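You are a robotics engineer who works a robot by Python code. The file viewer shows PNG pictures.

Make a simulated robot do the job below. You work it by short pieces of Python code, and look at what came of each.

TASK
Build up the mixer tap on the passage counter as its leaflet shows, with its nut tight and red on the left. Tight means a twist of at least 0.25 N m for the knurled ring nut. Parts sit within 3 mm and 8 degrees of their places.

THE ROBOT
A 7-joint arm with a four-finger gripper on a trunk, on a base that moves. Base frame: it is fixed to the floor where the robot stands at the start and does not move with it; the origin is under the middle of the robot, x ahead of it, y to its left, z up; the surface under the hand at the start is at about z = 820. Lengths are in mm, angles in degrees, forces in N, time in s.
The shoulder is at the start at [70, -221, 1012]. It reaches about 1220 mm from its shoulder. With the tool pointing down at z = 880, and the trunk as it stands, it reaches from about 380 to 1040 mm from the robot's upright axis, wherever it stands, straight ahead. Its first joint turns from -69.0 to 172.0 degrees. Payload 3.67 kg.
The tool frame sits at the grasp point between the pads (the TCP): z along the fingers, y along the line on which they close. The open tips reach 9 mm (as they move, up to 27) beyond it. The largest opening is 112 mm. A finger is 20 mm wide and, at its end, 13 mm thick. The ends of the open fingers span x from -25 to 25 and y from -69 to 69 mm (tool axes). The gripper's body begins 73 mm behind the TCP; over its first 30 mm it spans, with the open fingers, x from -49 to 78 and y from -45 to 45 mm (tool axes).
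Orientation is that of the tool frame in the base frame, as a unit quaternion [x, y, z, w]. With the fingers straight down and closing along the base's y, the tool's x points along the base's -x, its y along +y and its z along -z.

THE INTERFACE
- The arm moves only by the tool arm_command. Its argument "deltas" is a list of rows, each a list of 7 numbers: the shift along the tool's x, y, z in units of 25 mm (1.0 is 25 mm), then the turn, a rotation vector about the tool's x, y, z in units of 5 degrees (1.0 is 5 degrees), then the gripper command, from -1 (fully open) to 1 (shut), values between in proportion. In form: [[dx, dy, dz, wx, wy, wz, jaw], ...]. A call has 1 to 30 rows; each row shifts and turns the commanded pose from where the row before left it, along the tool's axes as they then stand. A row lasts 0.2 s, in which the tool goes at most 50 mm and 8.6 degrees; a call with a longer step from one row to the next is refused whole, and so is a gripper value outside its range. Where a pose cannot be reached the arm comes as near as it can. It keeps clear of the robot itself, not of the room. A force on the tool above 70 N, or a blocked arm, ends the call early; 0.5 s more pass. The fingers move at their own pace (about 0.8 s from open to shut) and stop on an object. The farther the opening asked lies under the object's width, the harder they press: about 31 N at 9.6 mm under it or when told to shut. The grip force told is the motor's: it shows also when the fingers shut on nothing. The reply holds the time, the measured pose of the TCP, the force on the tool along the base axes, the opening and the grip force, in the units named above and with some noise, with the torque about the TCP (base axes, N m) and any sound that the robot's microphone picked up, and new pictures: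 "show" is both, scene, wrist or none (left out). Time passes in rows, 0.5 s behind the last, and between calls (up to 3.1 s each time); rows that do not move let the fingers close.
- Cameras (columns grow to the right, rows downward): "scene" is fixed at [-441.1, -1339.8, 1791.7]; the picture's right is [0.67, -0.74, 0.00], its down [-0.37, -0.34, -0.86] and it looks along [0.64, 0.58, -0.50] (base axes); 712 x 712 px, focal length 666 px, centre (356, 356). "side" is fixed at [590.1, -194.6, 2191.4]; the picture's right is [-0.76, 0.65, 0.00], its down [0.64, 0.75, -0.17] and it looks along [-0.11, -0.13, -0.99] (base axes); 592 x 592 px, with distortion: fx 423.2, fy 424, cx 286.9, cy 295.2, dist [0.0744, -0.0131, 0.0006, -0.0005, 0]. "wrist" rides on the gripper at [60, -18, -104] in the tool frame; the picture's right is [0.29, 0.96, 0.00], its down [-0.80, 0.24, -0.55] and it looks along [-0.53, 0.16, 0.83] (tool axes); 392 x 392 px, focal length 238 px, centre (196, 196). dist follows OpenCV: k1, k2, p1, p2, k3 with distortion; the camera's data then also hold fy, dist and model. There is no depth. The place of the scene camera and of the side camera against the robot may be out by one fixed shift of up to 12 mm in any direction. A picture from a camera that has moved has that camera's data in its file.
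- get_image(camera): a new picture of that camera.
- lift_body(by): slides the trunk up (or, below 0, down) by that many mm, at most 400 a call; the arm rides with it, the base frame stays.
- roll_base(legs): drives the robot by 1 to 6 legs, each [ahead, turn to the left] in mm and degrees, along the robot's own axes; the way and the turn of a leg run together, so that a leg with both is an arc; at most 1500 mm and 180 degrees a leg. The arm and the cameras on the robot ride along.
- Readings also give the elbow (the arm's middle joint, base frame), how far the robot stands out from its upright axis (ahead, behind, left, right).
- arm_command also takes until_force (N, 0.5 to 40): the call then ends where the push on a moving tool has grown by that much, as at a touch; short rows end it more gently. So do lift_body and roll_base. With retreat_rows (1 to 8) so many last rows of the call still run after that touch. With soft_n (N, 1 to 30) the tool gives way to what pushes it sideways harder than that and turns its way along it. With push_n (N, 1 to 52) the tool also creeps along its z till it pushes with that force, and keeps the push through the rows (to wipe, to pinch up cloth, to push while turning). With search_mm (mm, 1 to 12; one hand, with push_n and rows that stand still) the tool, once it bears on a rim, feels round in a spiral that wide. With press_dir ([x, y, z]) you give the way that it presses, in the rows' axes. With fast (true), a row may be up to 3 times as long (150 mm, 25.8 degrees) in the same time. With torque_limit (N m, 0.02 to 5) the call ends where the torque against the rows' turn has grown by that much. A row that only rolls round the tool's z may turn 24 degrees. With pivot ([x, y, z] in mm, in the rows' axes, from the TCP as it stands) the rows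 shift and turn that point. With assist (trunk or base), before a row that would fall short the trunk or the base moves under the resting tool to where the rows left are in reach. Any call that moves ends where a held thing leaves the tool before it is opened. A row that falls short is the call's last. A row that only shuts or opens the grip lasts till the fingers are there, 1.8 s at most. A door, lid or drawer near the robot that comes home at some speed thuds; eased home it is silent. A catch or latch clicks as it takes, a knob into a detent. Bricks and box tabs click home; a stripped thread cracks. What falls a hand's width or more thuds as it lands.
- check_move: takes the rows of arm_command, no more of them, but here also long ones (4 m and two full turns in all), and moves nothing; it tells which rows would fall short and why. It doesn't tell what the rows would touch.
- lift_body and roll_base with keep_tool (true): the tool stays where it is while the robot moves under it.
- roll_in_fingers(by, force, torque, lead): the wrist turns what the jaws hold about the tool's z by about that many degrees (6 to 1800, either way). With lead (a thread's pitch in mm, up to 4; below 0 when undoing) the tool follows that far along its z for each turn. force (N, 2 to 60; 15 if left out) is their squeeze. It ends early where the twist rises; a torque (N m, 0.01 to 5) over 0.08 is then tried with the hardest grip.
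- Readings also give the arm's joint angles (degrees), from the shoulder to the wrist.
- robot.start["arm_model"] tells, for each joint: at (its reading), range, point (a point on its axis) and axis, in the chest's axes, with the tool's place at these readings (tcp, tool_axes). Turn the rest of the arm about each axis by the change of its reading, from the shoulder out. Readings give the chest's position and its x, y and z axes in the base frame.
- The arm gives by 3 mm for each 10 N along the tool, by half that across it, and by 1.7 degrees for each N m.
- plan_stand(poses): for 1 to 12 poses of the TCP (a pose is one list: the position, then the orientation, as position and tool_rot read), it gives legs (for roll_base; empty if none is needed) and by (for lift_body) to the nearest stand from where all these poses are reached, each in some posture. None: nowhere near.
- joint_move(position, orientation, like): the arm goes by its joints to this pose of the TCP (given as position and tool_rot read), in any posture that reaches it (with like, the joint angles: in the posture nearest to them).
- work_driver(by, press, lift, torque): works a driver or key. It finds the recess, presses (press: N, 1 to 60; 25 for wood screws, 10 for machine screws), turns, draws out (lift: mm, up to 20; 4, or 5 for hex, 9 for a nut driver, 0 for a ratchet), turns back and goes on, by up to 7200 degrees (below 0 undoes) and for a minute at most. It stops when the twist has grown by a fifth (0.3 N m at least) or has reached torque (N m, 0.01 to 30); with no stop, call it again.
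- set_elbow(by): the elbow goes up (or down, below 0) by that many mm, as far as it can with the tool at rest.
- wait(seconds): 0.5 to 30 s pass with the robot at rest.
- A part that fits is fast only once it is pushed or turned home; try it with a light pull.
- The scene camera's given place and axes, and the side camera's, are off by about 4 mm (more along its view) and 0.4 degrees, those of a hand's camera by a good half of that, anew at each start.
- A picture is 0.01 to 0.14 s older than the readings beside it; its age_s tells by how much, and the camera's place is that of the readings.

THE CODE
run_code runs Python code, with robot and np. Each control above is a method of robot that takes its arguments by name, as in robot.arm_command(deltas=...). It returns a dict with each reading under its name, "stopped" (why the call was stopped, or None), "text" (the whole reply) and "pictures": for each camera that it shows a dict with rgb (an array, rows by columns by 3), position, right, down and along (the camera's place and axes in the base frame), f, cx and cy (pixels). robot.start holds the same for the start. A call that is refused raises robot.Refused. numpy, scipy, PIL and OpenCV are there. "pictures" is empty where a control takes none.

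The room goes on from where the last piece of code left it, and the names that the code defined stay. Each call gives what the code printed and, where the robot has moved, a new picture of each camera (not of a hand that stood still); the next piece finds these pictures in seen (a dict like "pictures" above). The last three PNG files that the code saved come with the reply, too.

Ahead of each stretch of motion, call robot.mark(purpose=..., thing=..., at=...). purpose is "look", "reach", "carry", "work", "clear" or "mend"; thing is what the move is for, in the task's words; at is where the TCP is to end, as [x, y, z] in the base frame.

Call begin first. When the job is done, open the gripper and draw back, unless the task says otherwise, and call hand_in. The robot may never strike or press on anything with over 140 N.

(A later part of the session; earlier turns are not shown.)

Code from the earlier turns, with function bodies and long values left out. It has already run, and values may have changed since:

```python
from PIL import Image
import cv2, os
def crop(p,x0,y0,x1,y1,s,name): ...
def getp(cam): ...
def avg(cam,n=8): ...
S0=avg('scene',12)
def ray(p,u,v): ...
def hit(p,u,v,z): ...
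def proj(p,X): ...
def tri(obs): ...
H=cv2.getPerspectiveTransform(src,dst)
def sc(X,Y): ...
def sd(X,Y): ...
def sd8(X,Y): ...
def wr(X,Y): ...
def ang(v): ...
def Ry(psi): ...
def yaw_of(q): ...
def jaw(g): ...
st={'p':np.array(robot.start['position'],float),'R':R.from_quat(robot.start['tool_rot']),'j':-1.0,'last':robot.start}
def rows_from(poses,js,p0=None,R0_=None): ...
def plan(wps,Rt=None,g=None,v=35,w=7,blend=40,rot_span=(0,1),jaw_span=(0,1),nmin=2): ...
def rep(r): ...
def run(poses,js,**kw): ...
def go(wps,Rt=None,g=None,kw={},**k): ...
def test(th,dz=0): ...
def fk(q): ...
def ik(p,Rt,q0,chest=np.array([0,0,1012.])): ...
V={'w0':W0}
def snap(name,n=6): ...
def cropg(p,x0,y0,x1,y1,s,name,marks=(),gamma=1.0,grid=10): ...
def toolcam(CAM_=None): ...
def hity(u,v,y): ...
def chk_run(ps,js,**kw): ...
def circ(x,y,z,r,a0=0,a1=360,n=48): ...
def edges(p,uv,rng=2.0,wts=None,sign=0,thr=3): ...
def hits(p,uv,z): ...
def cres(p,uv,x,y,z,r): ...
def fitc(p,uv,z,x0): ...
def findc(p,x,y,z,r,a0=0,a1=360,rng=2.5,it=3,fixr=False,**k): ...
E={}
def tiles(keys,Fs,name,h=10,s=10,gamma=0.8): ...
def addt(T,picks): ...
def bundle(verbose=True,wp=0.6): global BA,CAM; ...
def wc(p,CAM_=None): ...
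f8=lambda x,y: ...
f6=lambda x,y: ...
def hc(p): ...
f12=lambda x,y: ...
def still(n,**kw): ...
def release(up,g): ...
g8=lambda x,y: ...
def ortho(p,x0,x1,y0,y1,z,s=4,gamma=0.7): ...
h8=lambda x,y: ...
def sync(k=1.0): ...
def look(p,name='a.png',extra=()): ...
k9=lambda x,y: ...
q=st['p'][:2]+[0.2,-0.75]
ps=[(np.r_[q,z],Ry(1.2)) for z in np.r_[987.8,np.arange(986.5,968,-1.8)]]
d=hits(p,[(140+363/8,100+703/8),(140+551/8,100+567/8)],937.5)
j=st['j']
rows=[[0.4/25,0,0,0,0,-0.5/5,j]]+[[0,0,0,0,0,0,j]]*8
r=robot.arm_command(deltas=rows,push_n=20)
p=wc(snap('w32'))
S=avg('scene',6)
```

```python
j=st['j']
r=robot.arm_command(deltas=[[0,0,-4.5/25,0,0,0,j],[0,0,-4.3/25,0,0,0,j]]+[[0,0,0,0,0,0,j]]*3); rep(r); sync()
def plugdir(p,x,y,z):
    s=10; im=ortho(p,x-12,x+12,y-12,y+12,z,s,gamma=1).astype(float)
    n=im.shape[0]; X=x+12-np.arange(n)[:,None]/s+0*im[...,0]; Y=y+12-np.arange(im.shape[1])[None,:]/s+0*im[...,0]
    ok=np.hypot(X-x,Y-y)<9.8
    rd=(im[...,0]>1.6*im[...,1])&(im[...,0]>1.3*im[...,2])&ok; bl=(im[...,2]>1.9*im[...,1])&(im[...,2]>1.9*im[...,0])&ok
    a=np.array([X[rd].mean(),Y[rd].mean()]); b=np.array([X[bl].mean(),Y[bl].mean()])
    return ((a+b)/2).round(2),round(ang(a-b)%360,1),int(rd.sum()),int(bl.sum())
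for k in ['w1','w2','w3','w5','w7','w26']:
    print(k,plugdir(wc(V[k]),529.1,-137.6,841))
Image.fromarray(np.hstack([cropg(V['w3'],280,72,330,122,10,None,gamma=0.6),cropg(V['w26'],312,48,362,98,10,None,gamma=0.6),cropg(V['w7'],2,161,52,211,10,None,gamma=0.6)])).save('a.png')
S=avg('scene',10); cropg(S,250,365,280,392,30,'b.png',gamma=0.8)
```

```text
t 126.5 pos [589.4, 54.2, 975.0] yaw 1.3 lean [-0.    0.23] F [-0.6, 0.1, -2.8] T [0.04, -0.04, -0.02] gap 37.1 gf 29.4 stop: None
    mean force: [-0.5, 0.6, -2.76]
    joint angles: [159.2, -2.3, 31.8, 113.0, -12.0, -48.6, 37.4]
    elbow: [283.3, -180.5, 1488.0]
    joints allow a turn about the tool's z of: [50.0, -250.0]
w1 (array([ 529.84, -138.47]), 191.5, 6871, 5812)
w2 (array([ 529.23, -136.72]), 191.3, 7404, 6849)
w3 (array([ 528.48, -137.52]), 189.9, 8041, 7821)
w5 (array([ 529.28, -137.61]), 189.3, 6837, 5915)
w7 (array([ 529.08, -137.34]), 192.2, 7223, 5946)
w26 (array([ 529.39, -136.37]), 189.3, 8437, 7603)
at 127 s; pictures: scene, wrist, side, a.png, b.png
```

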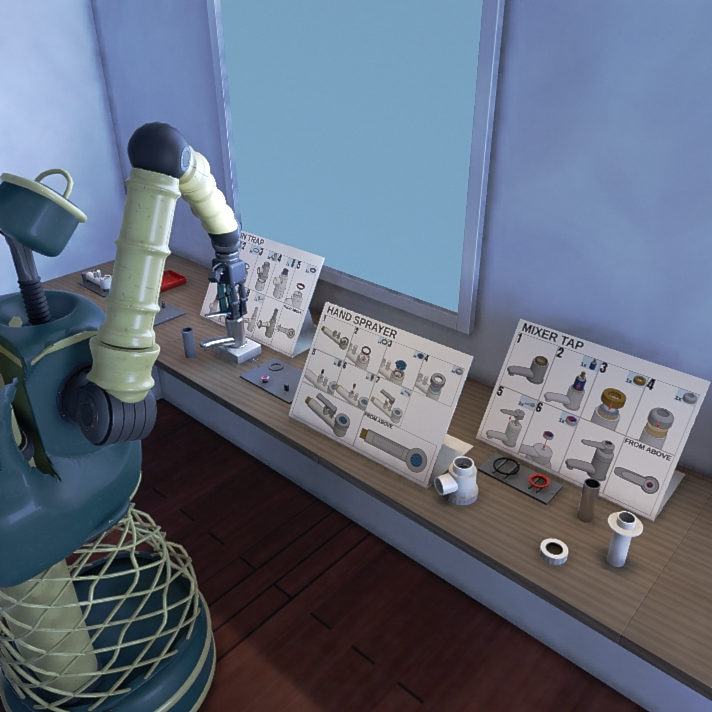

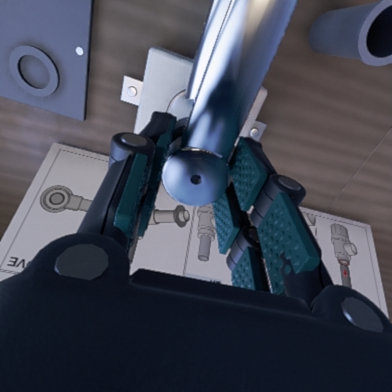

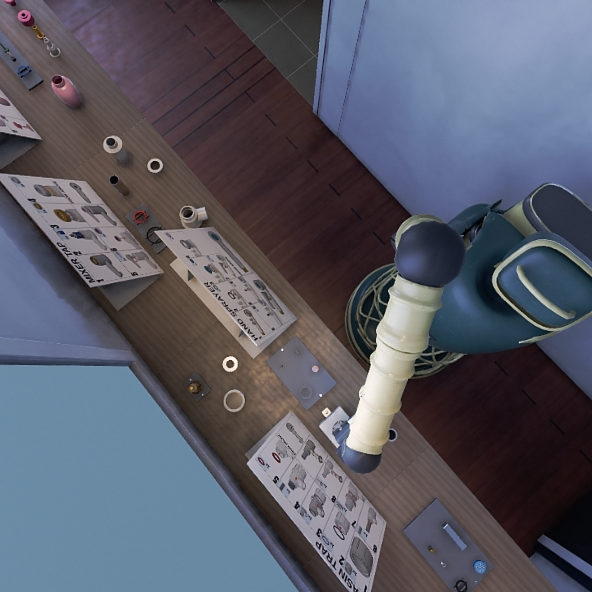

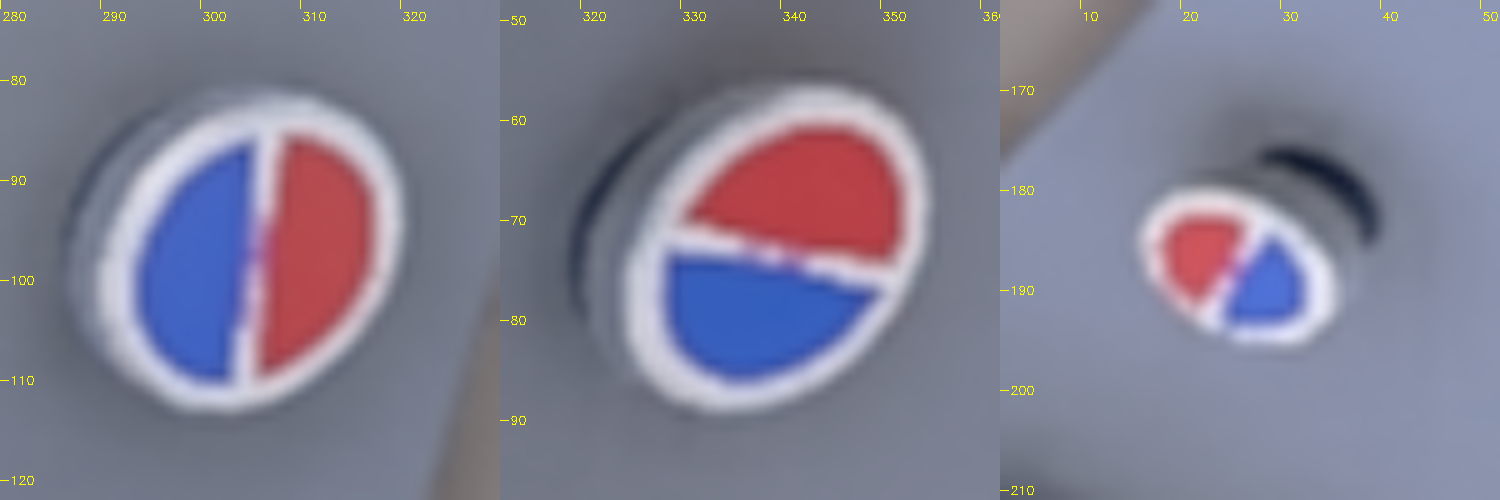

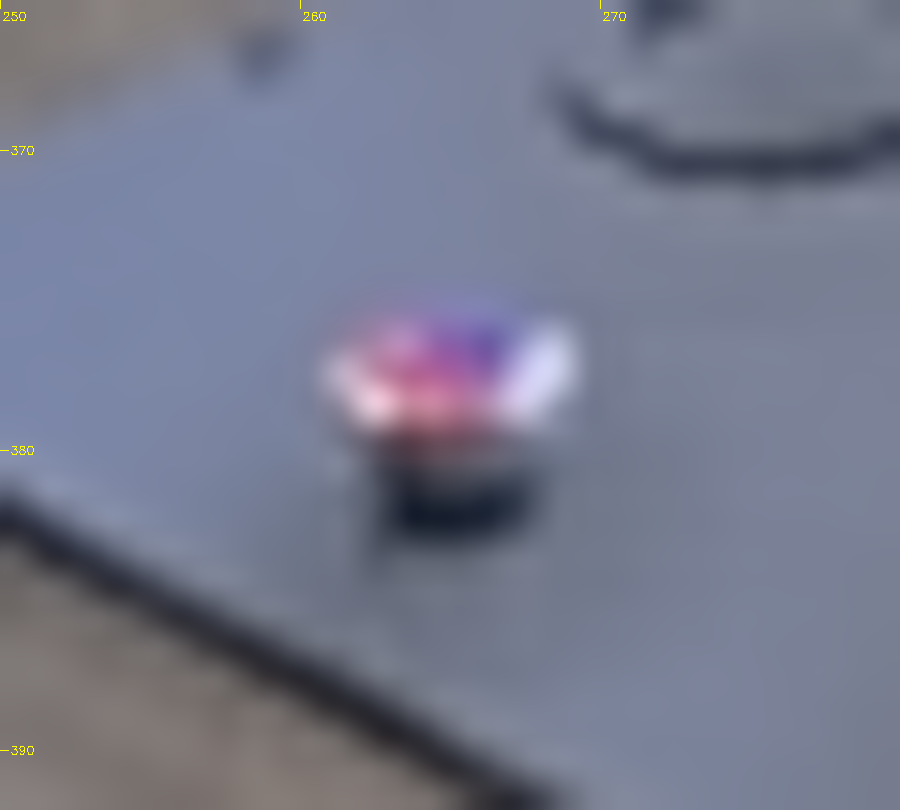

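```python
robot.mark(purpose='clear',thing='lever',at=[589,53,1015])
r=run([(st['p']+[0,0,-0.8],st['R'])],[jaw(50)]); sync()
robot.mark(purpose='reach',thing='red and blue plug',at=[529,-137.4,865])
r=chk_run(*plan([[589,52.5,1028],[535,-120,1005],[529.1,-137.4,897]],Ry(55),g=34,v=30,blend=40,rot_span=(0.15,0.95),jaw_span=(0.3,0.8)))
if r:
    p=wc(snap('w33')); print(plugdir(p,529.1,-137.4,841))
    ims=[]
    for k,box in [('w33',(172,125,222,175)),('w3',(280,72,330,122)),('w26',(312,48,362,98))]:
        q=wc(V[k]); c0=plugdir(q,529.1,-137.4,841)[0]
        e_,c_,s_=findc(q,*c0,841,9.8,wts=[1,1,1],sign=-1,rng=1.5); print(k,c_,s_); E[k,'plugc']=e_
        ims.append(cropg(q,*box,10,None,[e_,proj(q,circ(*c_[:2],835,10,n=30)),proj(q,circ(*c_[:2],833,10,n=30))],gamma=0.6))
    Image.fromarray(np.hstack(ims)).save('a.png')
    S=avg('scene',6); cropg(S,195,295,265,365,13,'b.png',gamma=0.7)
```

```text
t 127.1 pos [589.6, 54.0, 975.1] yaw 1.3 lean [-0.    0.23] F [0.5, -0.5, -0.4] T [0.01, -0.01, 0.0] gap 50.5 gf 0.2 stop: None
    joint angles: [159.2, -2.3, 31.8, 112.9, -12.0, -48.6, 37.4]
    elbow: [283.3, -180.5, 1488.0]
    joints allow a turn about the tool's z of: [50.0, -250.0]
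t 130.4 pos [528.8, -139.9, 896.0] yaw 55.0 lean [-0.3  -0.16] F [-0.2, -0.3, 0.0] T [0.04, -0.01, 0.0] gap 33.7 gf 0.2 stop: None
    joint angles: [156.8, 21.5, 25.2, 131.5, -43.2, -43.6, -3.5]
    elbow: [294.1, -397.3, 1447.8]
    joints allow a turn about the tool's z of: [170.0, -190.0]
(array([ 528.55, -137.58]), 189.2, 7098, 7780)
w33 [ 528.6  -137.72    9.39] 0.38
w3 [ 528.92 -137.73    9.57] 0.18
w26 [ 529.53 -136.77    9.55] 0.19
at 130 s; pictures: scene, wrist, side, a.png, b.png
```

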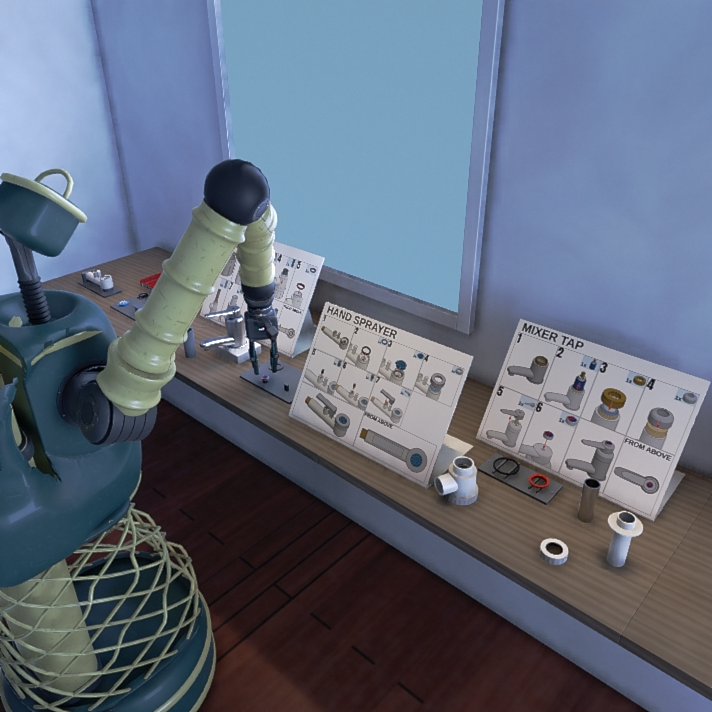

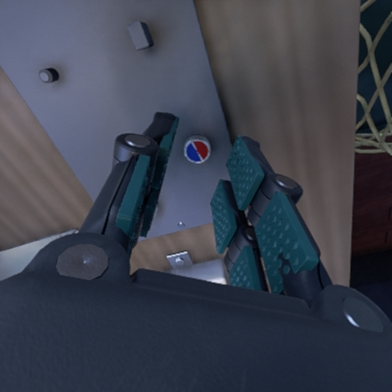

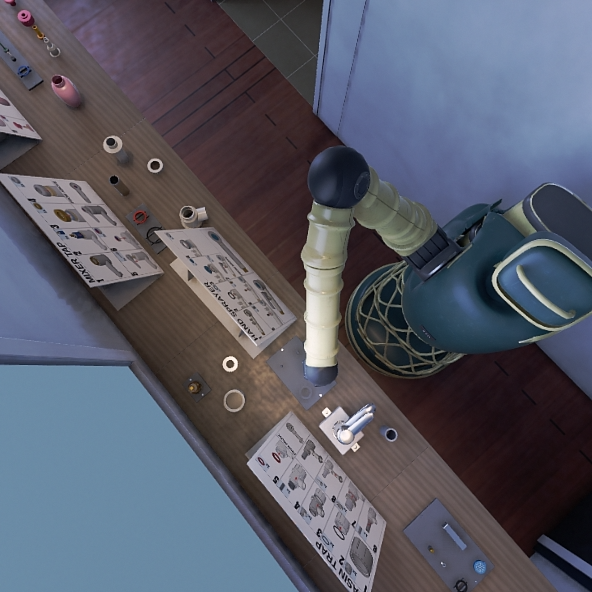

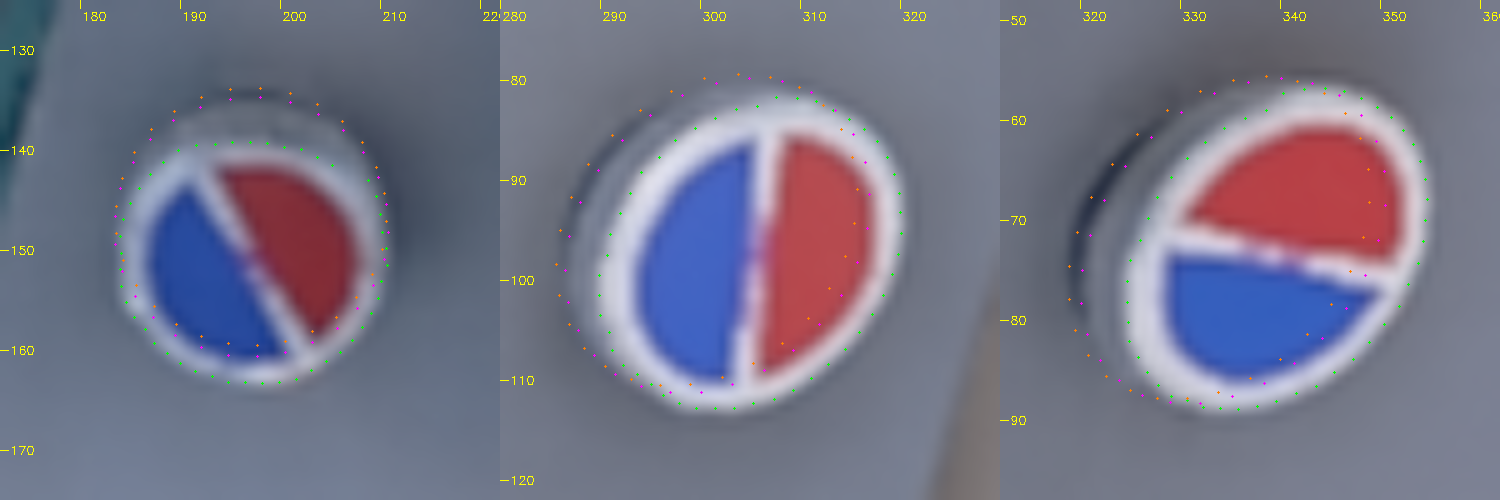

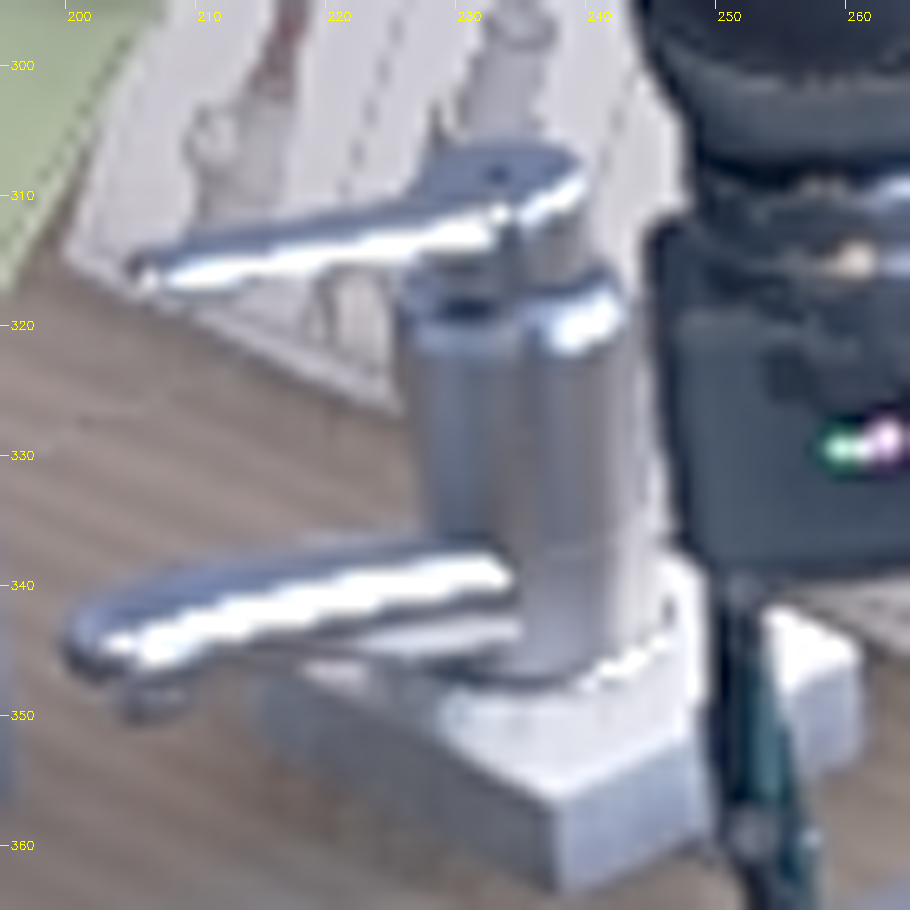

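```python
k13=lambda x,y:np.array([195+x/13,295+y/13])
off=k13(498,174)-proj(S,[588.8,52.7,963.5])[0]; print(off)
def onY(uv,y):
    o,d=ray(S,*(uv-off)); return (o+d*(y-o[1])/d[1]).round(1)
print('tip',onY(k13(130,272),52.7))
for x,y0,y1 in [(200,238,287),(300,215,274),(400,200,262)]:
    print(onY(k13(x,(y0+y1)/2),52.7))
Image.fromarray(cv2.resize(cv2.warpPerspective(S0['rgb'],H,(1400,1000),flags=cv2.INTER_LANCZOS4)[540:990,340:1040],None,fx=1.7,fy=1.7,interpolation=cv2.INTER_CUBIC)).save('a.png')
```

```text
[0.9993759  0.19791697]
tip [492.3  52.7 975.7]
[509.9  52.7 971.3]
[535.5  52.7 966.1]
[561.6  52.7 959.6]
at 130 s; pictures: a.png
```

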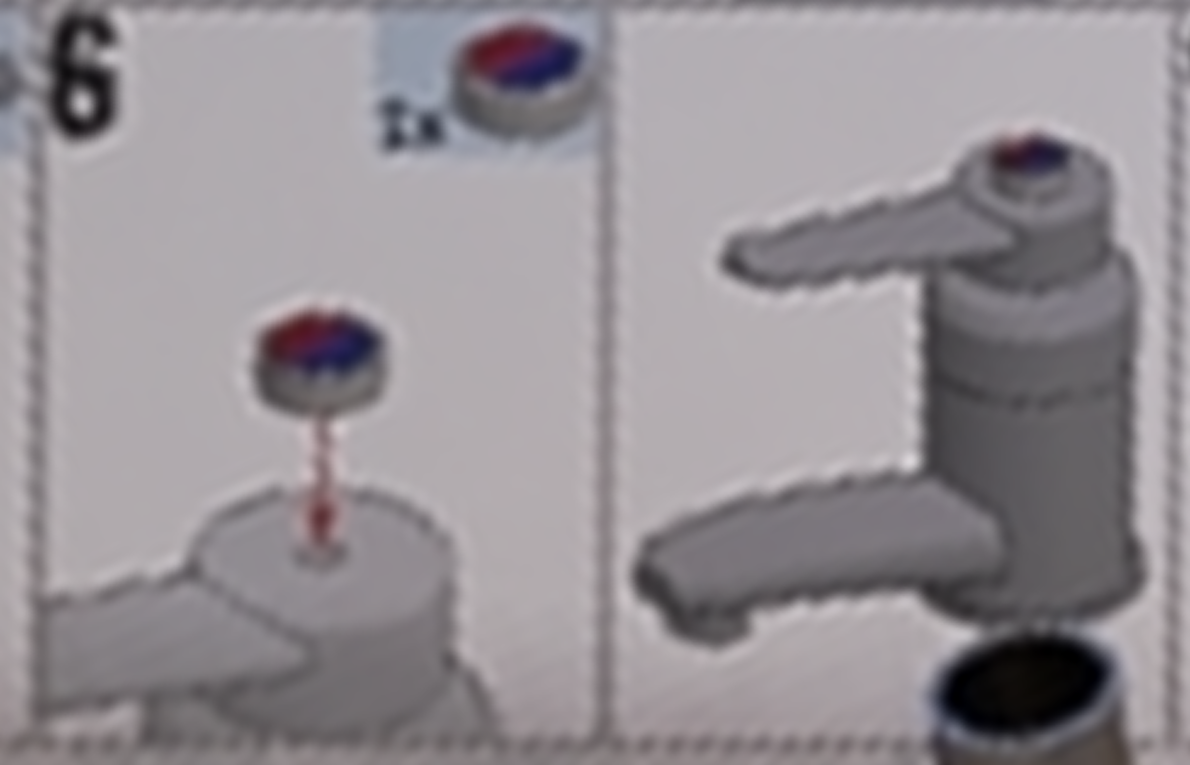

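```python
sync(0.7)
r=run(*plan([[528.7,-137.7,865.7]],Ry(99.5),g=28,v=5,w=8,rot_span=(0,0.9)),until_force=4)
p=wc(snap('w34')); c0=plugdir(p,528.8,-137.6,841); print(c0)
e_,c_,s_=findc(p,*c0[0],841,9.6,wts=[1,1,1],sign=-1,rng=1.5); print(c_,s_)
cropg(p,160,110,250,215,10,'a.png',[e_],gamma=0.6)
S=avg('scene',6); cropg(S,245,355,285,392,22,'b.png',gamma=0.7)
```

```text
t 132.3 pos [527.8, -138.9, 866.9] yaw 100.0 lean [-0.09  0.07] F [0.3, -0.2, -0.2] T [0.01, 0.0, 0.0] gap 27.8 gf 0.1 stop: None
    joint angles: [149.2, 28.5, 31.3, 132.4, -56.4, -47.6, -36.8]
    elbow: [335.3, -455.0, 1395.0]
    joints allow a turn about the tool's z of: [220.0, -150.0]
(array([ 528.39, -137.84]), 190.2, 7973, 8292)
[ 528.73 -137.99    9.53] 0.45
at 132 s; pictures: scene, wrist, side, a.png, b.png
```

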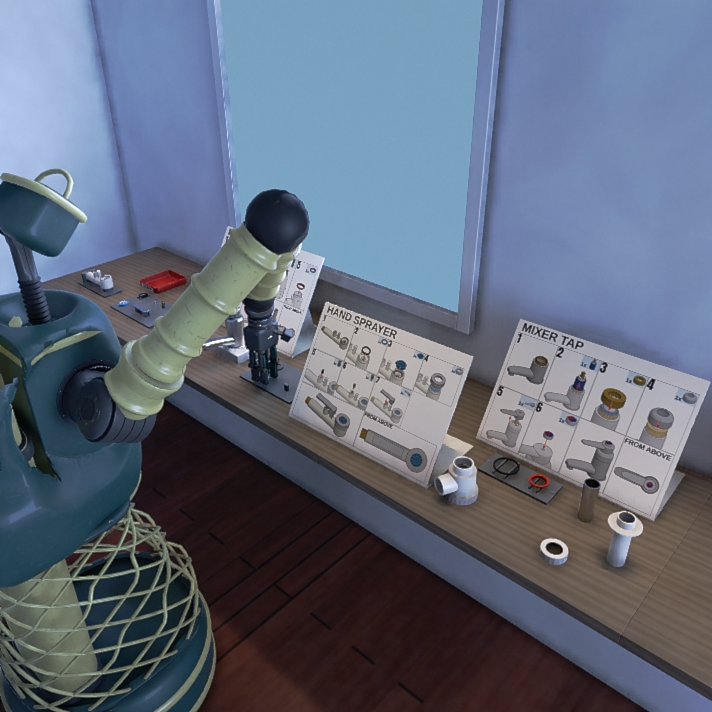

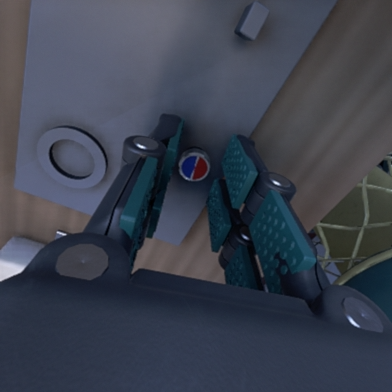

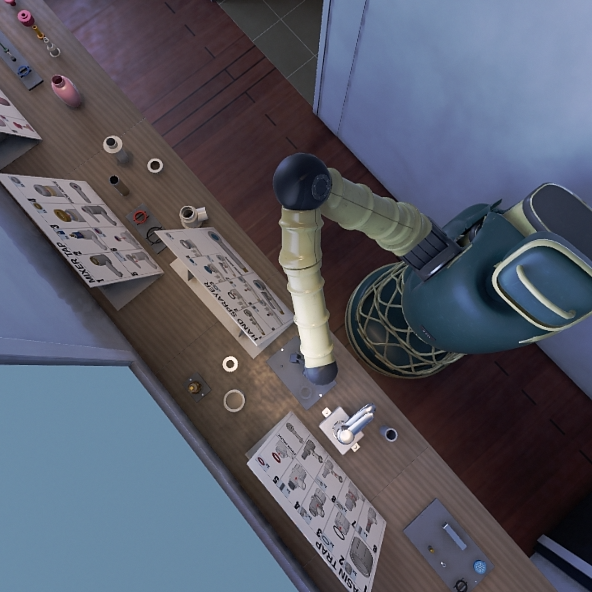

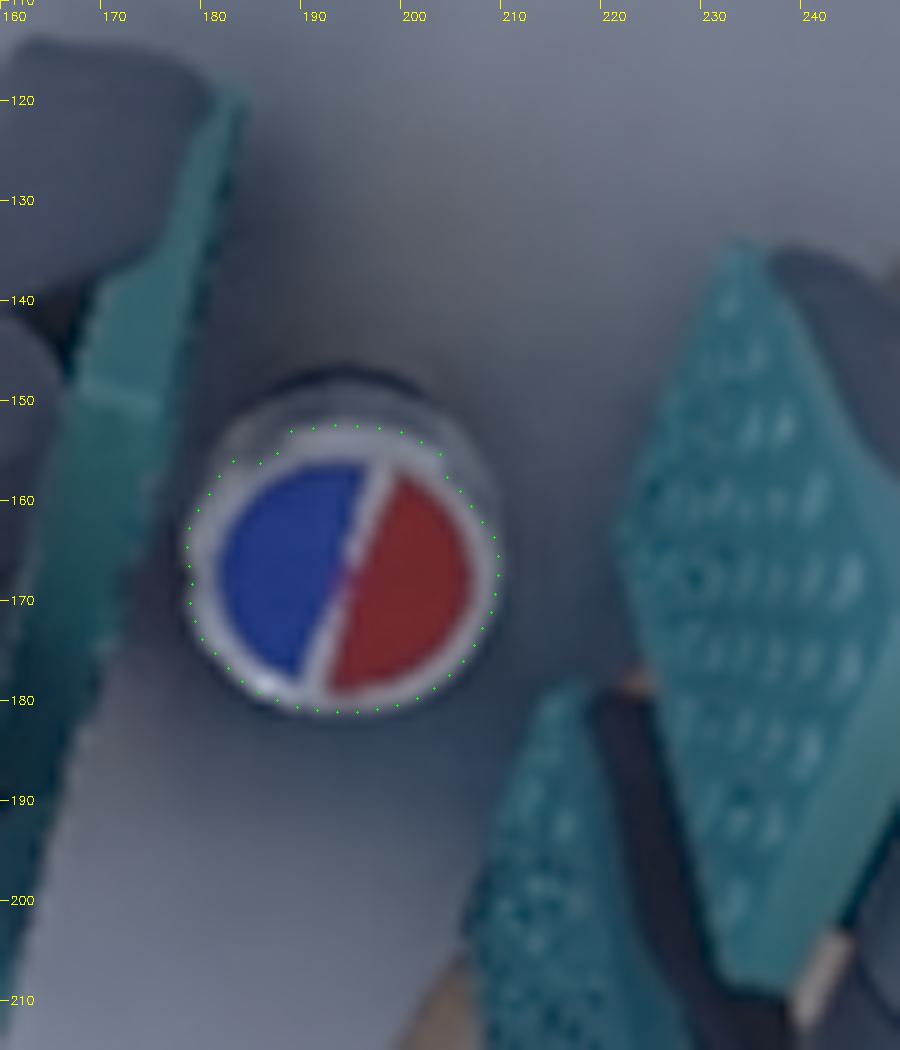

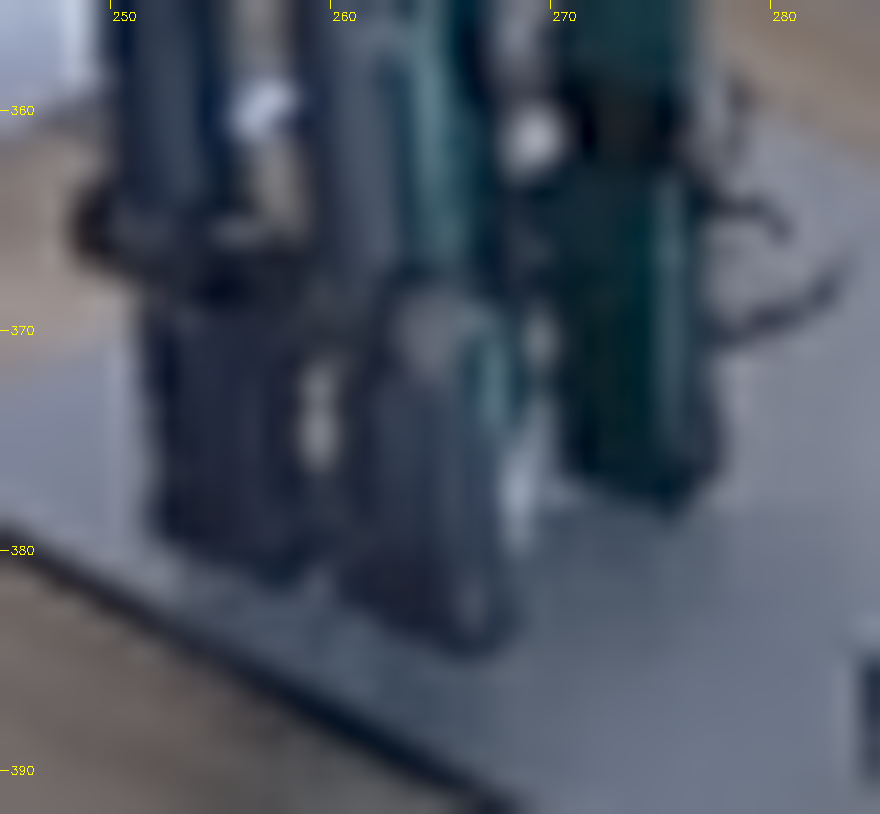

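```python
sync()
tgt=st['p']+[0.7,1.0,-1.6]
r=run([(tgt,st['R'])]*3,[jaw(25),jaw(18),jaw(6)])
p=hc(snap('w35')); zt=841-r['position'][2]
for z in [zt-1.5,zt,zt+1.5]: print(z,plugdir(p,0,0,z))
cropg(p,160,110,250,215,10,'a.png',gamma=0.6)
```

```text
t 133.3 pos [528.6, -136.9, 864.4] yaw 100.0 lean [-0.09  0.07] F [0.8, -0.1, -0.3] T [-0.03, 0.02, -0.02] gap 15.6 gf 28.5 stop: None
    mean force: [0.09, -0.26, -0.38]
    joint angles: [149.0, 28.3, 31.3, 132.3, -56.4, -47.3, -36.7]
    elbow: [335.9, -450.8, 1396.1]
    joints allow a turn about the tool's z of: [220.0, -150.0]
-24.899999999999977 (array([0.92, 0.97]), 96.1, 8404, 5505)
-23.399999999999977 (array([0.21, 0.76]), 96.6, 8201, 5433)
-21.899999999999977 (array([-0.12,  0.82]), 105.9, 8024, 5953)
at 133 s; pictures: scene, wrist, side, a.png
```

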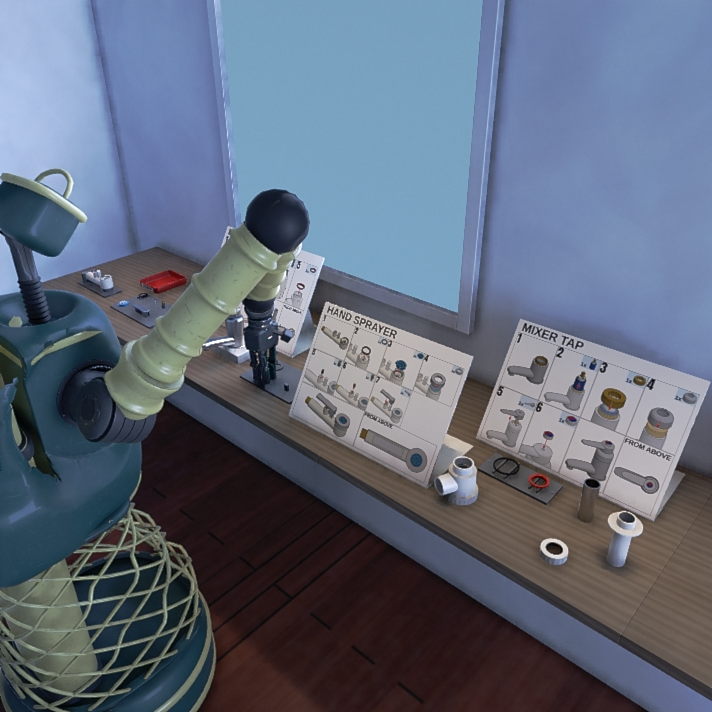

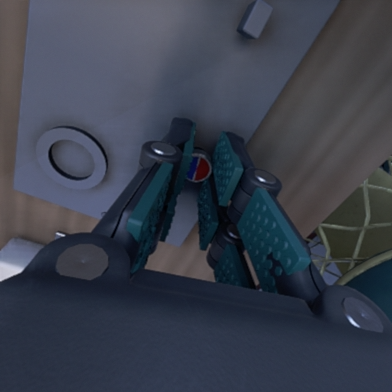

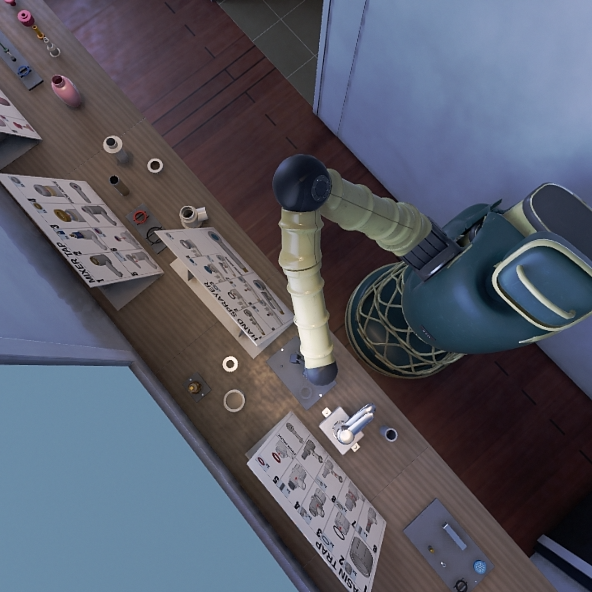

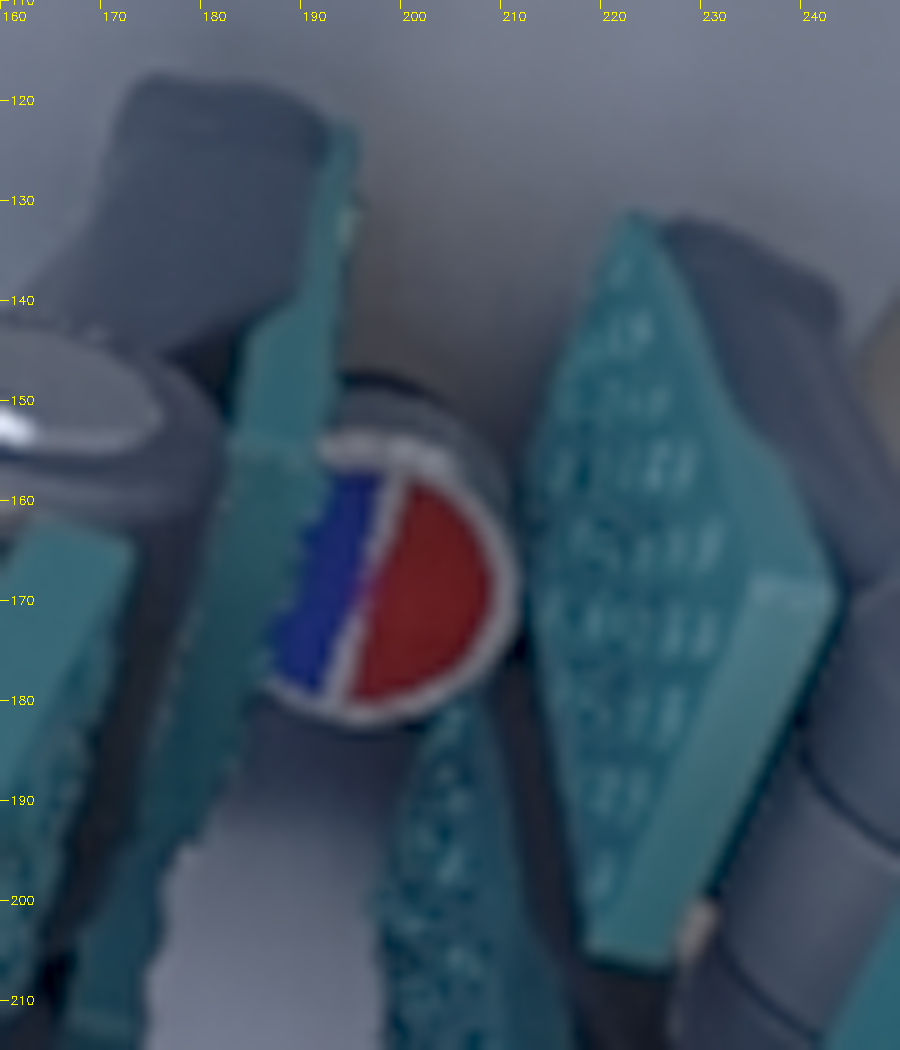

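```python
sync(0.6)
robot.mark(purpose='carry',thing='red and blue plug',at=[589,52.8,993])
r=chk_run(*plan([[528.6,-137,1010],[591,47,1026]],Ry(0),v=26,w=8,blend=80,rot_span=(0.1,1)))
if r:
    p=wc(snap('w36'))
    cropg(p,160,100,250,205,10,'a.png',[proj(p,circ(588.8,52.7,963,3,n=16)),proj(p,circ(588.8,52.7,963,18.6,n=50))],gamma=0.7)
    S=avg('scene',6); cropg(S,205,280,265,335,16,'b.png',gamma=0.7)
    Image.fromarray(np.hstack([ortho(hc(V[k]),-16,16,-16,16,-23.4,20) for k in ['w35','w36']])).save('c.png')
```

```text
t 137.4 pos [591.8, 47.8, 1026.6] yaw -0.2 lean [ 0.11 -0.11] F [-0.7, 0.6, -0.4] T [-0.03, -0.01, -0.01] gap 15.6 gf 28.5 stop: None
    joint angles: [162.7, -1.7, 31.2, 110.3, -9.5, -54.4, 36.2]
    elbow: [254.4, -186.3, 1497.9]
    joints allow a turn about the tool's z of: [50.0, -260.0]
at 137 s; pictures: scene, wrist, side, a.png, b.png, c.png
```

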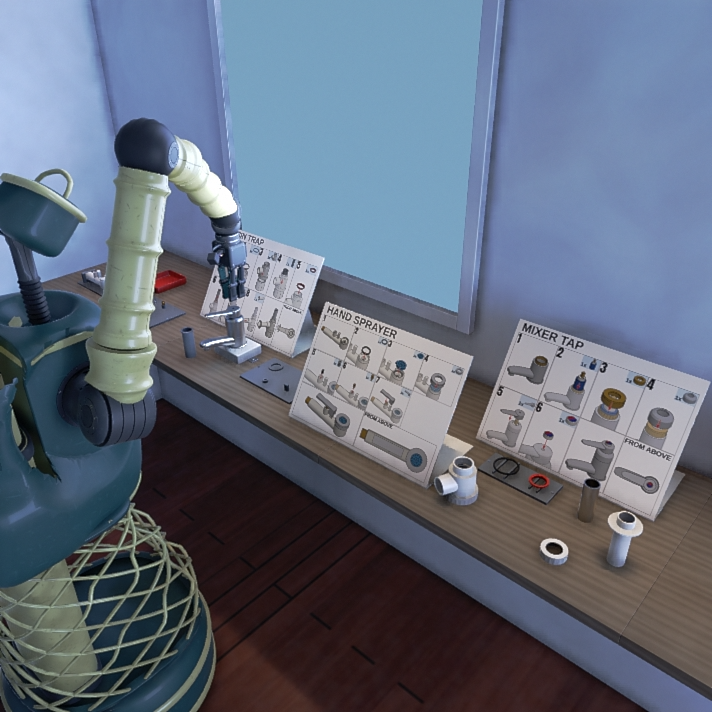

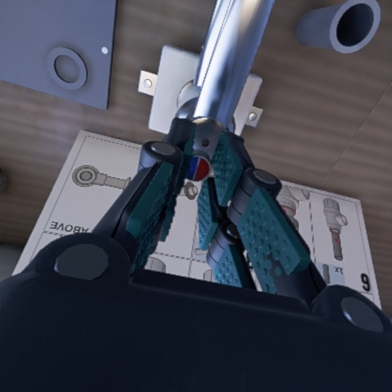

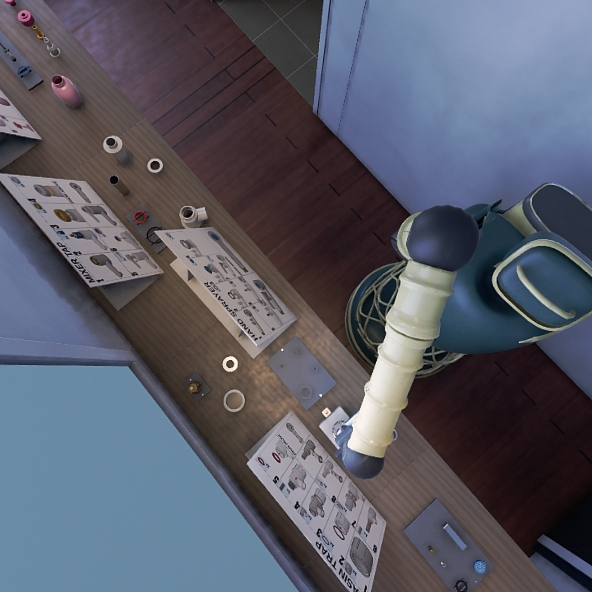

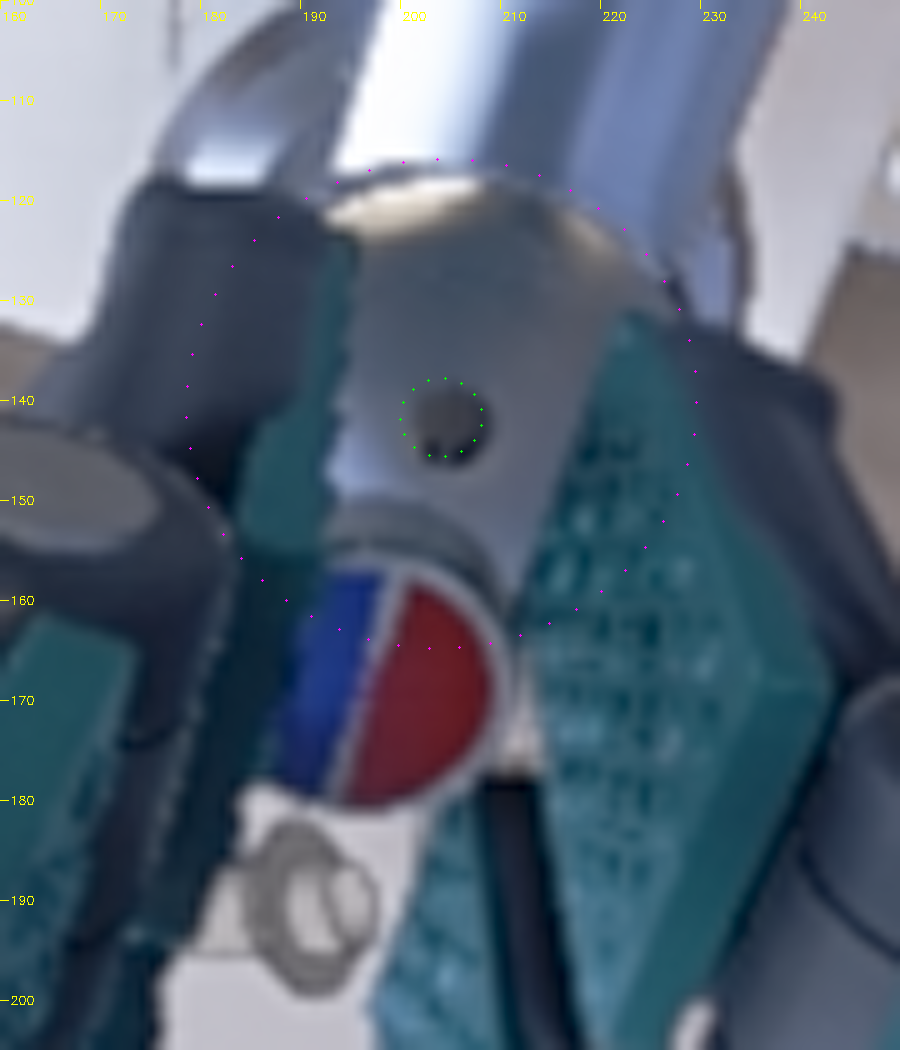

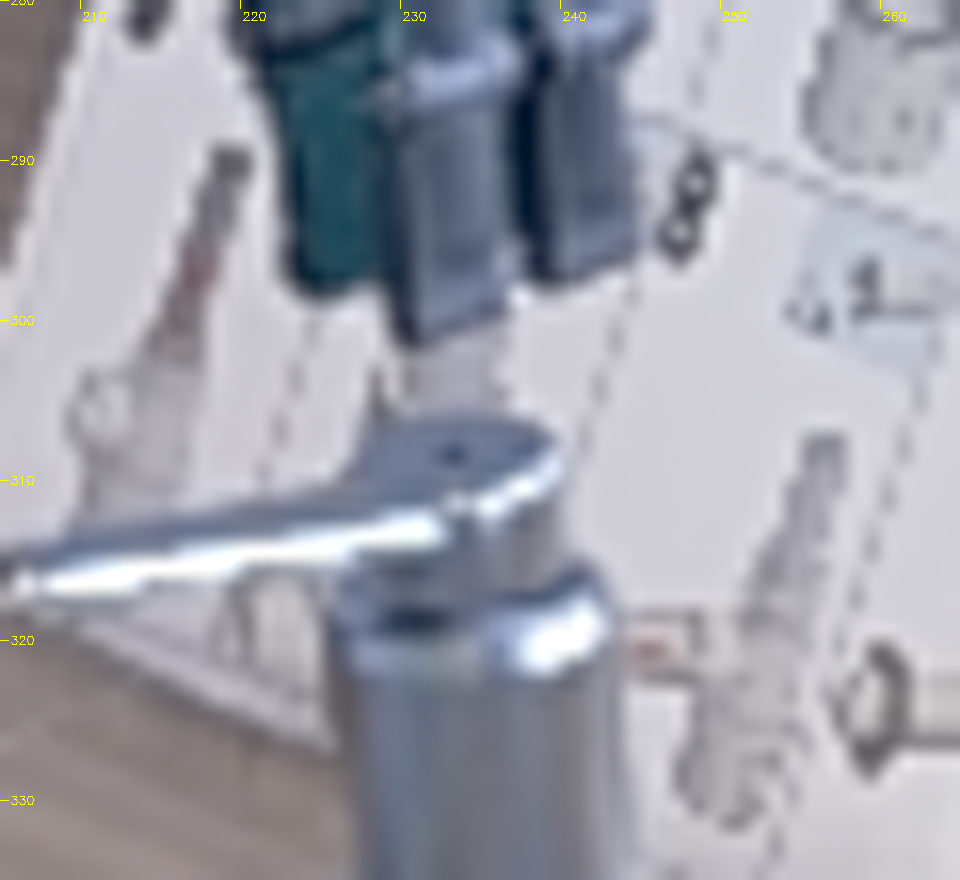

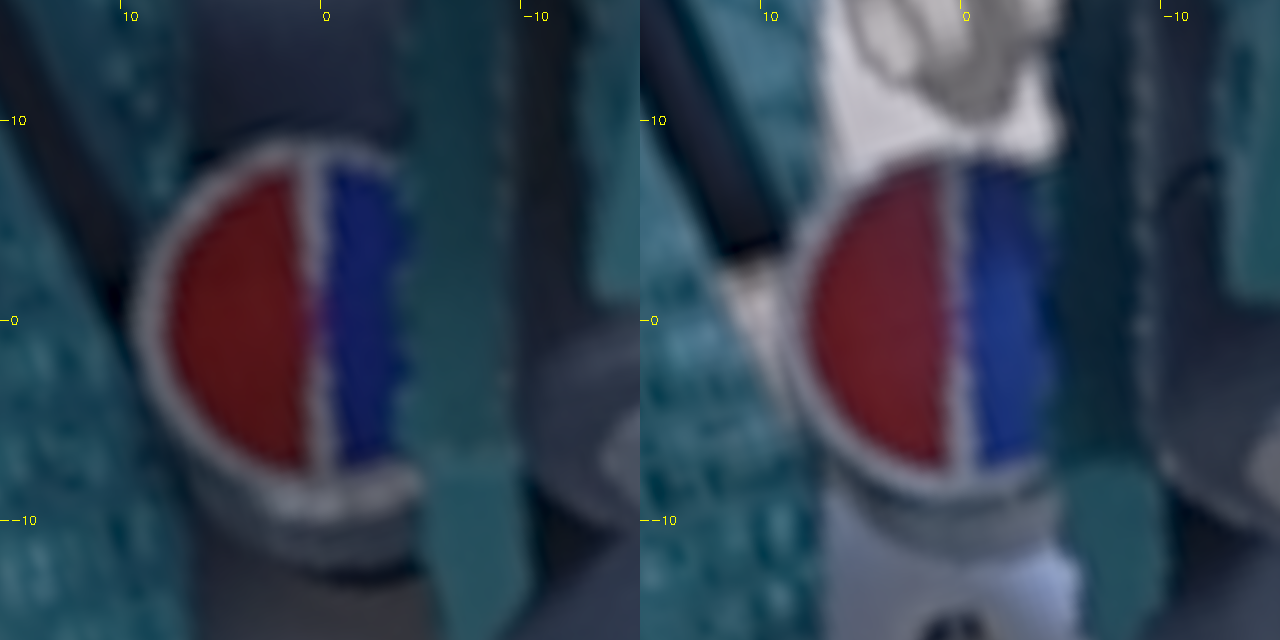

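```python
e_,hole,s_=findc(p,589.1,53.2,963.5,3,wts=[1,1,1],sign=1,rng=1.5); print(hole,s_)
def screws(p):
    cs=[findc(p,589,y,823.5,4.3,rng=1.8)[1] for y in (-14.5,119.5)]; return np.mean(cs,0)[:2]
so=screws(p)-hole[:2]; print('screws-hole',so)
sync(0.6)
r=chk_run(*plan([[hole[0],hole[1],1014],[hole[0],hole[1],1002]],Ry(-1.3),v=9,blend=8))
p=wc(snap('w37')); h2=screws(p)-so; print('hole now',h2,'minus tcp',h2-p['tcp'][:2])
cropg(p,160,100,250,205,10,'a.png',[proj(p,circ(*h2,963,18.4,n=50))],gamma=0.7)
Image.fromarray(np.hstack([ortho(wc(V[k]),540,600,25,80,963.5,12) for k in ['w36','w37']])).save('c.png')
```

```text
[589.12  53.63   3.01] 0.23
screws-hole [ 0.845 -0.14 ]
t 138.6 pos [589.4, 53.6, 1001.1] yaw -1.3 lean [ 0.11 -0.12] F [-0.5, 0.0, -0.7] T [0.0, -0.01, 0.01] gap 15.6 gf 27.9 stop: None
    joint angles: [161.5, -3.1, 31.0, 111.4, -9.1, -51.6, 37.3]
    elbow: [263.6, -175.3, 1492.4]
    joints allow a turn about the tool's z of: [50.0, -260.0]
hole now [588.45  53.36] minus tcp [-0.95 -0.24]
at 139 s; pictures: scene, wrist, side, a.png, c.png
```

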